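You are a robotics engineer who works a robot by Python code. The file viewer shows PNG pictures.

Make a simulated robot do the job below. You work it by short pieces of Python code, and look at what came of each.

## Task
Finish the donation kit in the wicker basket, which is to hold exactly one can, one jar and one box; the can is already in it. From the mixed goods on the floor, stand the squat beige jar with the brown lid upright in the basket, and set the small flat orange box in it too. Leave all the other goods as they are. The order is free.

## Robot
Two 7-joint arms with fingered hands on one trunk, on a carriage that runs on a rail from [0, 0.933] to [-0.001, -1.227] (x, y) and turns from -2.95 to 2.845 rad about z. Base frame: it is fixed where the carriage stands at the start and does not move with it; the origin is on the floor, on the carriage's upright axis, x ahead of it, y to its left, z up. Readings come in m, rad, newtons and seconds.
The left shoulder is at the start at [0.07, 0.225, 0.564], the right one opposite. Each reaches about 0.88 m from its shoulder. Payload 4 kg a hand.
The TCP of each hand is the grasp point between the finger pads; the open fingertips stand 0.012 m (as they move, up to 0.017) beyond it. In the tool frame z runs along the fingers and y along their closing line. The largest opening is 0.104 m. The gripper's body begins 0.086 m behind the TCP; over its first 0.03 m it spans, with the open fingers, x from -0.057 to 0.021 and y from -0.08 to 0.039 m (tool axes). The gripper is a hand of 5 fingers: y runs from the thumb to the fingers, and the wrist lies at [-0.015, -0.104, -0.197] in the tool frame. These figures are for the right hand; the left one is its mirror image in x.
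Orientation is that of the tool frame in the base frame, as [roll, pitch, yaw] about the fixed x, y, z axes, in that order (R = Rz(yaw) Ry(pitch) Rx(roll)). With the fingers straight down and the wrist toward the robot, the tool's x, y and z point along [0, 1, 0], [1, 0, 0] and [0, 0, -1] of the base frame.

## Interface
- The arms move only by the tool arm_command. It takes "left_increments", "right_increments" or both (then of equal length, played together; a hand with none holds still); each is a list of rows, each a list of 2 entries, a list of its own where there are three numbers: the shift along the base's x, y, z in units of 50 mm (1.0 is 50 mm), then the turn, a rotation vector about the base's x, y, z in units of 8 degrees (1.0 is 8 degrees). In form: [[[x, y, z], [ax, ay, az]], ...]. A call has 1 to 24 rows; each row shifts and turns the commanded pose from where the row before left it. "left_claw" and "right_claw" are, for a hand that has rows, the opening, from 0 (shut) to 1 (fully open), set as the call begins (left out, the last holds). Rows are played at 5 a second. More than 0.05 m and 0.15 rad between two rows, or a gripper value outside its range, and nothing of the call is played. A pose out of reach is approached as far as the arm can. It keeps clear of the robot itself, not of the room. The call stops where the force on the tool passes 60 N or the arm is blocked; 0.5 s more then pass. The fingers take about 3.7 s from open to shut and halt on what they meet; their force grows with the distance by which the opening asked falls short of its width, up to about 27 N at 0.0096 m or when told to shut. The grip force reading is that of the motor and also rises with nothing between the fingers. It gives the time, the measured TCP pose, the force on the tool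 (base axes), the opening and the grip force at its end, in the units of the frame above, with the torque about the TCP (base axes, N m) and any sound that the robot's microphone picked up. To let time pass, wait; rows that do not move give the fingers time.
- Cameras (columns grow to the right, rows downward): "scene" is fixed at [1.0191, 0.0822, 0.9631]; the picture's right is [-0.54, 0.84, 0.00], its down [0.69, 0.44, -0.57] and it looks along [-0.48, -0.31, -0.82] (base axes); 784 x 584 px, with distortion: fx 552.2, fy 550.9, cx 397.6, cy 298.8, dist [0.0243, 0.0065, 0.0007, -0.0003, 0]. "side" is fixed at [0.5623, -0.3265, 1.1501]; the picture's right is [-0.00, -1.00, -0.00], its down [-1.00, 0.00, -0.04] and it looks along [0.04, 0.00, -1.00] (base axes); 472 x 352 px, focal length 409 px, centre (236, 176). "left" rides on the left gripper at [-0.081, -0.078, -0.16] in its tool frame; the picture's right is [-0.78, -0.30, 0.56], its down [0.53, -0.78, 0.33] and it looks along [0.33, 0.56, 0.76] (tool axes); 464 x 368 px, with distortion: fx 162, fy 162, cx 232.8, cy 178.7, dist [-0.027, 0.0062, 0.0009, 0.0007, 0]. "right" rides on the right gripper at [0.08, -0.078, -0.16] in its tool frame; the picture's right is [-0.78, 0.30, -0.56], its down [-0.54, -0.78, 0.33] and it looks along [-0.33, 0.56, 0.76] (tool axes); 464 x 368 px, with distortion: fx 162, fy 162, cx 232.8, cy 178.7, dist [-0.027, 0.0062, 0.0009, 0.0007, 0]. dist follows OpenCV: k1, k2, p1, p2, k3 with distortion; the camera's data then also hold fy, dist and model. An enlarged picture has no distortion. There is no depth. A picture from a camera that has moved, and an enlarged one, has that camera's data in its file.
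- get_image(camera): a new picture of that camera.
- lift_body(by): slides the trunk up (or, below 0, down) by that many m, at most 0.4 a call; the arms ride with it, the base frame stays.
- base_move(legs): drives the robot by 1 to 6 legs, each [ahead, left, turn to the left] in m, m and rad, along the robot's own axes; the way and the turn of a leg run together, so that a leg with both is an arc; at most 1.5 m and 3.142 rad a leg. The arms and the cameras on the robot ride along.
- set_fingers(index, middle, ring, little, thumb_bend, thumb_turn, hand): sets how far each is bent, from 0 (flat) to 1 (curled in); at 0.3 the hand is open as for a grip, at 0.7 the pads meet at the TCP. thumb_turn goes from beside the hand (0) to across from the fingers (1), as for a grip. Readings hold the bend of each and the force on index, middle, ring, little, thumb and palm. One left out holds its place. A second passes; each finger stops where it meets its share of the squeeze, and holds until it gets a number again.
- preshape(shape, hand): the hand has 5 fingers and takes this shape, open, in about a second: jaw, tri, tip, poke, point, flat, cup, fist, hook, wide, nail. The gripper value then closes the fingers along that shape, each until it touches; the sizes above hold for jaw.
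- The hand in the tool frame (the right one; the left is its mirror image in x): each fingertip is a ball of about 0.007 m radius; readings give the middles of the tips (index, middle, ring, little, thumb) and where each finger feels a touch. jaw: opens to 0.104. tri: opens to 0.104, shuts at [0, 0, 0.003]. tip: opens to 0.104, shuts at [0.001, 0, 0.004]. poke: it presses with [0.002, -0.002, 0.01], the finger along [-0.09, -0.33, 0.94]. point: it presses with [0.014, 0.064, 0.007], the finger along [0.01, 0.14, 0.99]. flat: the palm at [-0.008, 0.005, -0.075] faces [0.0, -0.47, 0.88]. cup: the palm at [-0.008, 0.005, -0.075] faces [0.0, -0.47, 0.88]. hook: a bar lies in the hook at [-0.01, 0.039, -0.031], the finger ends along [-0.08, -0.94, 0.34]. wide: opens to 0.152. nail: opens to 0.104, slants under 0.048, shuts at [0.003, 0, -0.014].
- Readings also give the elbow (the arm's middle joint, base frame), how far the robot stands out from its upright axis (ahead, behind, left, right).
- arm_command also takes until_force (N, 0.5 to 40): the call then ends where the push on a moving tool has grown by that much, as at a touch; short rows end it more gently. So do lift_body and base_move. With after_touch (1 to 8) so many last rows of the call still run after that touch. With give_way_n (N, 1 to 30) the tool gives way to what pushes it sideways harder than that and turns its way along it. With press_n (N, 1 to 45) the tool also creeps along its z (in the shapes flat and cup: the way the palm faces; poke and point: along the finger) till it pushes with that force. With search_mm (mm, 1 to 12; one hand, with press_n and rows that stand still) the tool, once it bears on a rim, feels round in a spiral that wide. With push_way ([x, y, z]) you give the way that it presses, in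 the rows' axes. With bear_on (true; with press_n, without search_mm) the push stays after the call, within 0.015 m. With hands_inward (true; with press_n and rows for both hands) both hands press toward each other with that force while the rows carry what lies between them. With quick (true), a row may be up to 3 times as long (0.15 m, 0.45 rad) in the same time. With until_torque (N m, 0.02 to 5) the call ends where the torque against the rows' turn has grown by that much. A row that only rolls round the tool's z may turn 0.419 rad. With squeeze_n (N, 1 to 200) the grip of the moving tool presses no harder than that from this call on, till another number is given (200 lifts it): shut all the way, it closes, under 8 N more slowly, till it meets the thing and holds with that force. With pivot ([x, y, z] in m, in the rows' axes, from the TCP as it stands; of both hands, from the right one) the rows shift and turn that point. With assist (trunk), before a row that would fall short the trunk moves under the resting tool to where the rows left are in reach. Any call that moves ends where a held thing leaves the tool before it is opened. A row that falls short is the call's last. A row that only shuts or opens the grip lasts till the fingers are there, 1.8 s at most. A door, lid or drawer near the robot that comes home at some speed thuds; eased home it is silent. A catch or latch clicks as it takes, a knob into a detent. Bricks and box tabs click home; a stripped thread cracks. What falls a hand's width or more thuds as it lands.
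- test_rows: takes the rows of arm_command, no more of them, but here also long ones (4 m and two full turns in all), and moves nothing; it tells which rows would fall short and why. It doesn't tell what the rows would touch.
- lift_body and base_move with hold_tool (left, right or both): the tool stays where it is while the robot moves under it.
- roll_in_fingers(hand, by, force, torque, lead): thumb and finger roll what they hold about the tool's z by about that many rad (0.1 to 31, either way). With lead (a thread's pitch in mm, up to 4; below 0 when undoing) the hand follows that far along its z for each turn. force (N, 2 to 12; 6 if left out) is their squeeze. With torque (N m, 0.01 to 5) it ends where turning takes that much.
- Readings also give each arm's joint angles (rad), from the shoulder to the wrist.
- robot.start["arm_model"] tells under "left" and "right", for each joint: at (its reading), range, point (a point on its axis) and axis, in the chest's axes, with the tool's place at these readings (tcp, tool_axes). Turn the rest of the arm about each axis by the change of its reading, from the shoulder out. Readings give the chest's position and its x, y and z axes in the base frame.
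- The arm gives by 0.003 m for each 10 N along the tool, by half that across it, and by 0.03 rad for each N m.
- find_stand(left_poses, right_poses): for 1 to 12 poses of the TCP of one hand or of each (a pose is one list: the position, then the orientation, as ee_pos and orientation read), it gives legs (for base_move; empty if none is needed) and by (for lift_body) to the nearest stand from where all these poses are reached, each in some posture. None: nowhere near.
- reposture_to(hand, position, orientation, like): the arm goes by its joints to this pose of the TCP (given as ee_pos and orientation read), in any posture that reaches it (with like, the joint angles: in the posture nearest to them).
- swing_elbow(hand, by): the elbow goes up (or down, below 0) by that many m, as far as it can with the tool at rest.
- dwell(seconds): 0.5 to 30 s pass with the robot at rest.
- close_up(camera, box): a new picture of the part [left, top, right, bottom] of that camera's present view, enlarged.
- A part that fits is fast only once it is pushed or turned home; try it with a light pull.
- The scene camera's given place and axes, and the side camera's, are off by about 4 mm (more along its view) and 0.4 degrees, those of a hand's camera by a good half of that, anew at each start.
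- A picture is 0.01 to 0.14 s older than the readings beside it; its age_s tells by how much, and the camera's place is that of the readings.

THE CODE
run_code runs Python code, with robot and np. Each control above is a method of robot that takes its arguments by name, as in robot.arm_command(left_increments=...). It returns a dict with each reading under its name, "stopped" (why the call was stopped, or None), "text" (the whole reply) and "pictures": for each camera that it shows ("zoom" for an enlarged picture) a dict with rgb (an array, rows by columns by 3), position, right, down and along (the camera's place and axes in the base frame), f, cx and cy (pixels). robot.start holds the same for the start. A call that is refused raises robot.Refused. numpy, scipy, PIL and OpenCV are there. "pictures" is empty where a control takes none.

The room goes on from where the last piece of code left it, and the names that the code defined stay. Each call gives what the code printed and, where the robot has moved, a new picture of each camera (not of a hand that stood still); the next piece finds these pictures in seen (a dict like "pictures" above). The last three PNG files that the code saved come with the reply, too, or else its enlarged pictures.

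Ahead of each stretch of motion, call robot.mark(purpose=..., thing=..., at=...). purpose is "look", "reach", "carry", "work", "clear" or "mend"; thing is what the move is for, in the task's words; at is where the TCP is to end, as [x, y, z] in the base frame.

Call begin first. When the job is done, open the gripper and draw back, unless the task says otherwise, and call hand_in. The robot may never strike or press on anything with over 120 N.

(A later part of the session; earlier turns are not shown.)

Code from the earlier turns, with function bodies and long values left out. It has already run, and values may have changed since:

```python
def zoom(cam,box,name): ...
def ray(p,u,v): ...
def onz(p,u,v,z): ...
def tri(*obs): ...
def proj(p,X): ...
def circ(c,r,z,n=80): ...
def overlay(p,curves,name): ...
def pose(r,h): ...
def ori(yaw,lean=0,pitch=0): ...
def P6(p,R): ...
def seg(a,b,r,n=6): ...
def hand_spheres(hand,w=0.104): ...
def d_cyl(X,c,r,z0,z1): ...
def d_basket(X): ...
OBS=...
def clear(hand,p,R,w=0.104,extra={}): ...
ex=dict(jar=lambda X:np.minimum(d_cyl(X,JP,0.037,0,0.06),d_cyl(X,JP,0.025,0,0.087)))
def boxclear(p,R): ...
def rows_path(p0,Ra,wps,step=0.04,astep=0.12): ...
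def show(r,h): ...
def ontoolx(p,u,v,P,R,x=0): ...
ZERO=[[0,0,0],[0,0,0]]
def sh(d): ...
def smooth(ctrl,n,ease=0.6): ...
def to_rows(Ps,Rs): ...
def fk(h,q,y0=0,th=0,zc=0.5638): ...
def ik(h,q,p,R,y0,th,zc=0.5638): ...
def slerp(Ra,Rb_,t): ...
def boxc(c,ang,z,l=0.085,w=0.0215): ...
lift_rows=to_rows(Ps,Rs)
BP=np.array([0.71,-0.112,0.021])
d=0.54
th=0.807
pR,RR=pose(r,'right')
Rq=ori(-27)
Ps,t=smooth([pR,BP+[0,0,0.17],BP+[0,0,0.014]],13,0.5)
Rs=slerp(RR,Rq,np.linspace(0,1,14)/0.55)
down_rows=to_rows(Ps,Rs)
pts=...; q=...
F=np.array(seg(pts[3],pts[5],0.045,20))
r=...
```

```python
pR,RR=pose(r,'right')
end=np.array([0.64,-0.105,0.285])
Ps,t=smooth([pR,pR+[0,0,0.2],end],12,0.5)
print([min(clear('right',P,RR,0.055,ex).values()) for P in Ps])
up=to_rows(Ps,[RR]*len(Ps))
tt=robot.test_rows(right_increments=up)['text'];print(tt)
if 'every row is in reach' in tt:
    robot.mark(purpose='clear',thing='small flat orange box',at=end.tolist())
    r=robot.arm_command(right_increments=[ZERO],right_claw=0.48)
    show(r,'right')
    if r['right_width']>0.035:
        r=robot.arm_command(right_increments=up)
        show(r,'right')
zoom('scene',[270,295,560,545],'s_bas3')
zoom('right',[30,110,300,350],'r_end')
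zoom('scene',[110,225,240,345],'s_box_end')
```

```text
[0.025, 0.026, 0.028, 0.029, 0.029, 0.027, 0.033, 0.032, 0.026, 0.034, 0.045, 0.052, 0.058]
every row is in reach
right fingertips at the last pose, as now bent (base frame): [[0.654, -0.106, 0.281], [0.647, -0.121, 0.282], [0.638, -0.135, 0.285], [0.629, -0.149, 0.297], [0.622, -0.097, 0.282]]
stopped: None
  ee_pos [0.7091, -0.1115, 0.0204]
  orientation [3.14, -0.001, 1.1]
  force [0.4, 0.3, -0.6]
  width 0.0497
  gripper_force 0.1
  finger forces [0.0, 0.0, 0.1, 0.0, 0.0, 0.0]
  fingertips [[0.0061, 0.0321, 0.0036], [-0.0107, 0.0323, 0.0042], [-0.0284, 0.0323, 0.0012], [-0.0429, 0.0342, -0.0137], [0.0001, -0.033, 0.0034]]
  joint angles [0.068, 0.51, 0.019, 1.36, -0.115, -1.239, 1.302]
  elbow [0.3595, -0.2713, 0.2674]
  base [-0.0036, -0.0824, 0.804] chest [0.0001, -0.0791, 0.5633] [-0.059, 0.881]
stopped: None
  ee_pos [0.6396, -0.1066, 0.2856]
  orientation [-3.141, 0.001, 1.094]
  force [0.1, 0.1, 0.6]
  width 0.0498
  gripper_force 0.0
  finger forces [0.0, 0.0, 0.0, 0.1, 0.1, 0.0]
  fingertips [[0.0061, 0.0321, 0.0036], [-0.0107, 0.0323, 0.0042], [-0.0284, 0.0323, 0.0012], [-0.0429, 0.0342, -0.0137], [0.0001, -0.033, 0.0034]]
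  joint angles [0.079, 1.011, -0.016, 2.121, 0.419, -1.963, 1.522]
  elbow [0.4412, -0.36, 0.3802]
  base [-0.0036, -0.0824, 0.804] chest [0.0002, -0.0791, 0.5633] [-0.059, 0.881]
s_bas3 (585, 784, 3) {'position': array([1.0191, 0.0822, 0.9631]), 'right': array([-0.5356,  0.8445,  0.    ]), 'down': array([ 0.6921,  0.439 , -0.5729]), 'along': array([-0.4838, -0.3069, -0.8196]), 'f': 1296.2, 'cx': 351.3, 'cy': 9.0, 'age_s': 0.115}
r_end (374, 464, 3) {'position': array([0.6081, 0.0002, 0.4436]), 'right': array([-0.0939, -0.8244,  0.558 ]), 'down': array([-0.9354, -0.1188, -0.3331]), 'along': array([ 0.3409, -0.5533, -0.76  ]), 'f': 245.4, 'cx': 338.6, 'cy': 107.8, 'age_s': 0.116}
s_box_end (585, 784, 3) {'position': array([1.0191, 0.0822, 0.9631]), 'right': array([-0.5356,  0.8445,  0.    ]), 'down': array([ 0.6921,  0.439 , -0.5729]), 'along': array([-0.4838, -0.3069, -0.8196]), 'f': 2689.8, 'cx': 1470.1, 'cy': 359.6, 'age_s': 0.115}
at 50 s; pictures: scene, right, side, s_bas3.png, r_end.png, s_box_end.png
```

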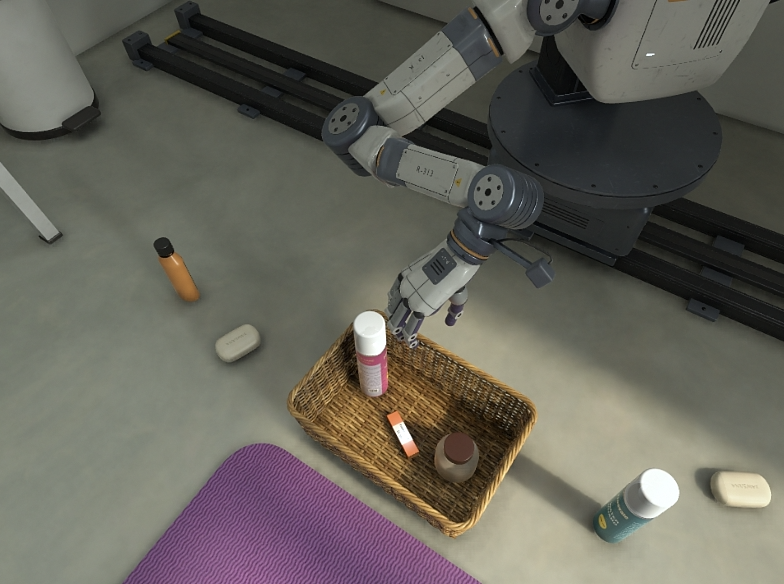

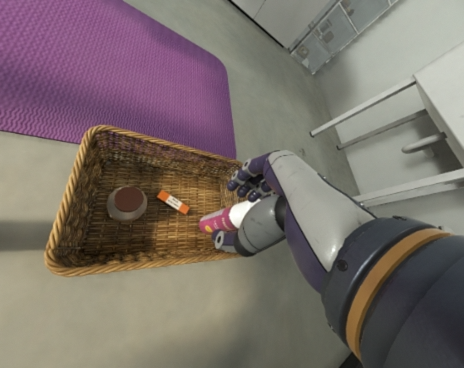

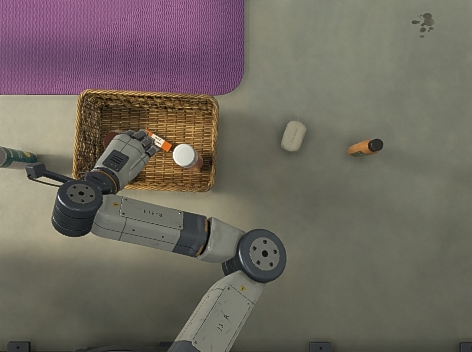

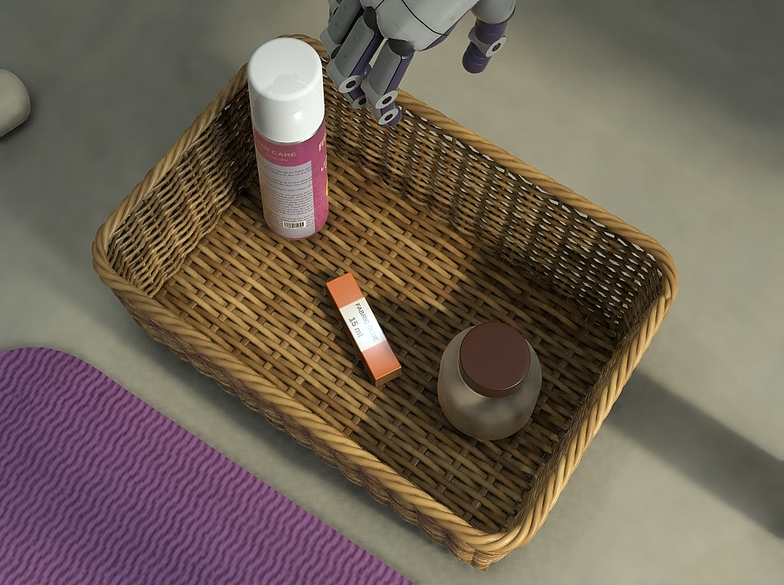

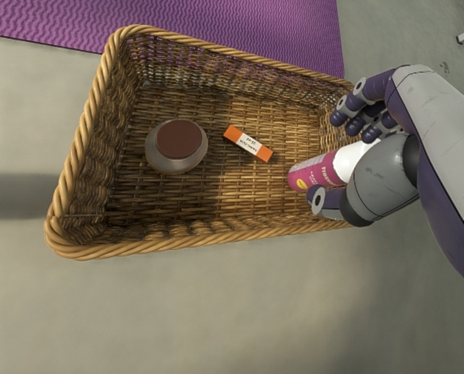

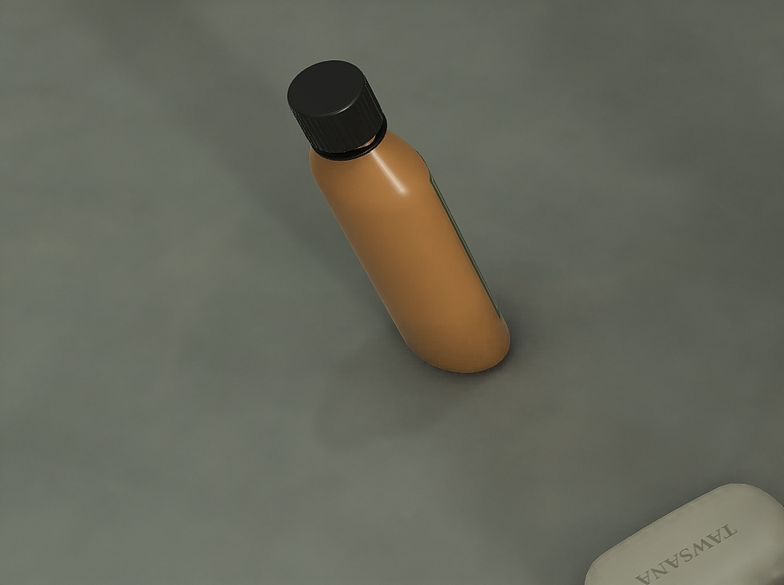

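Request:
hand_in()

```text
Handed in.
```

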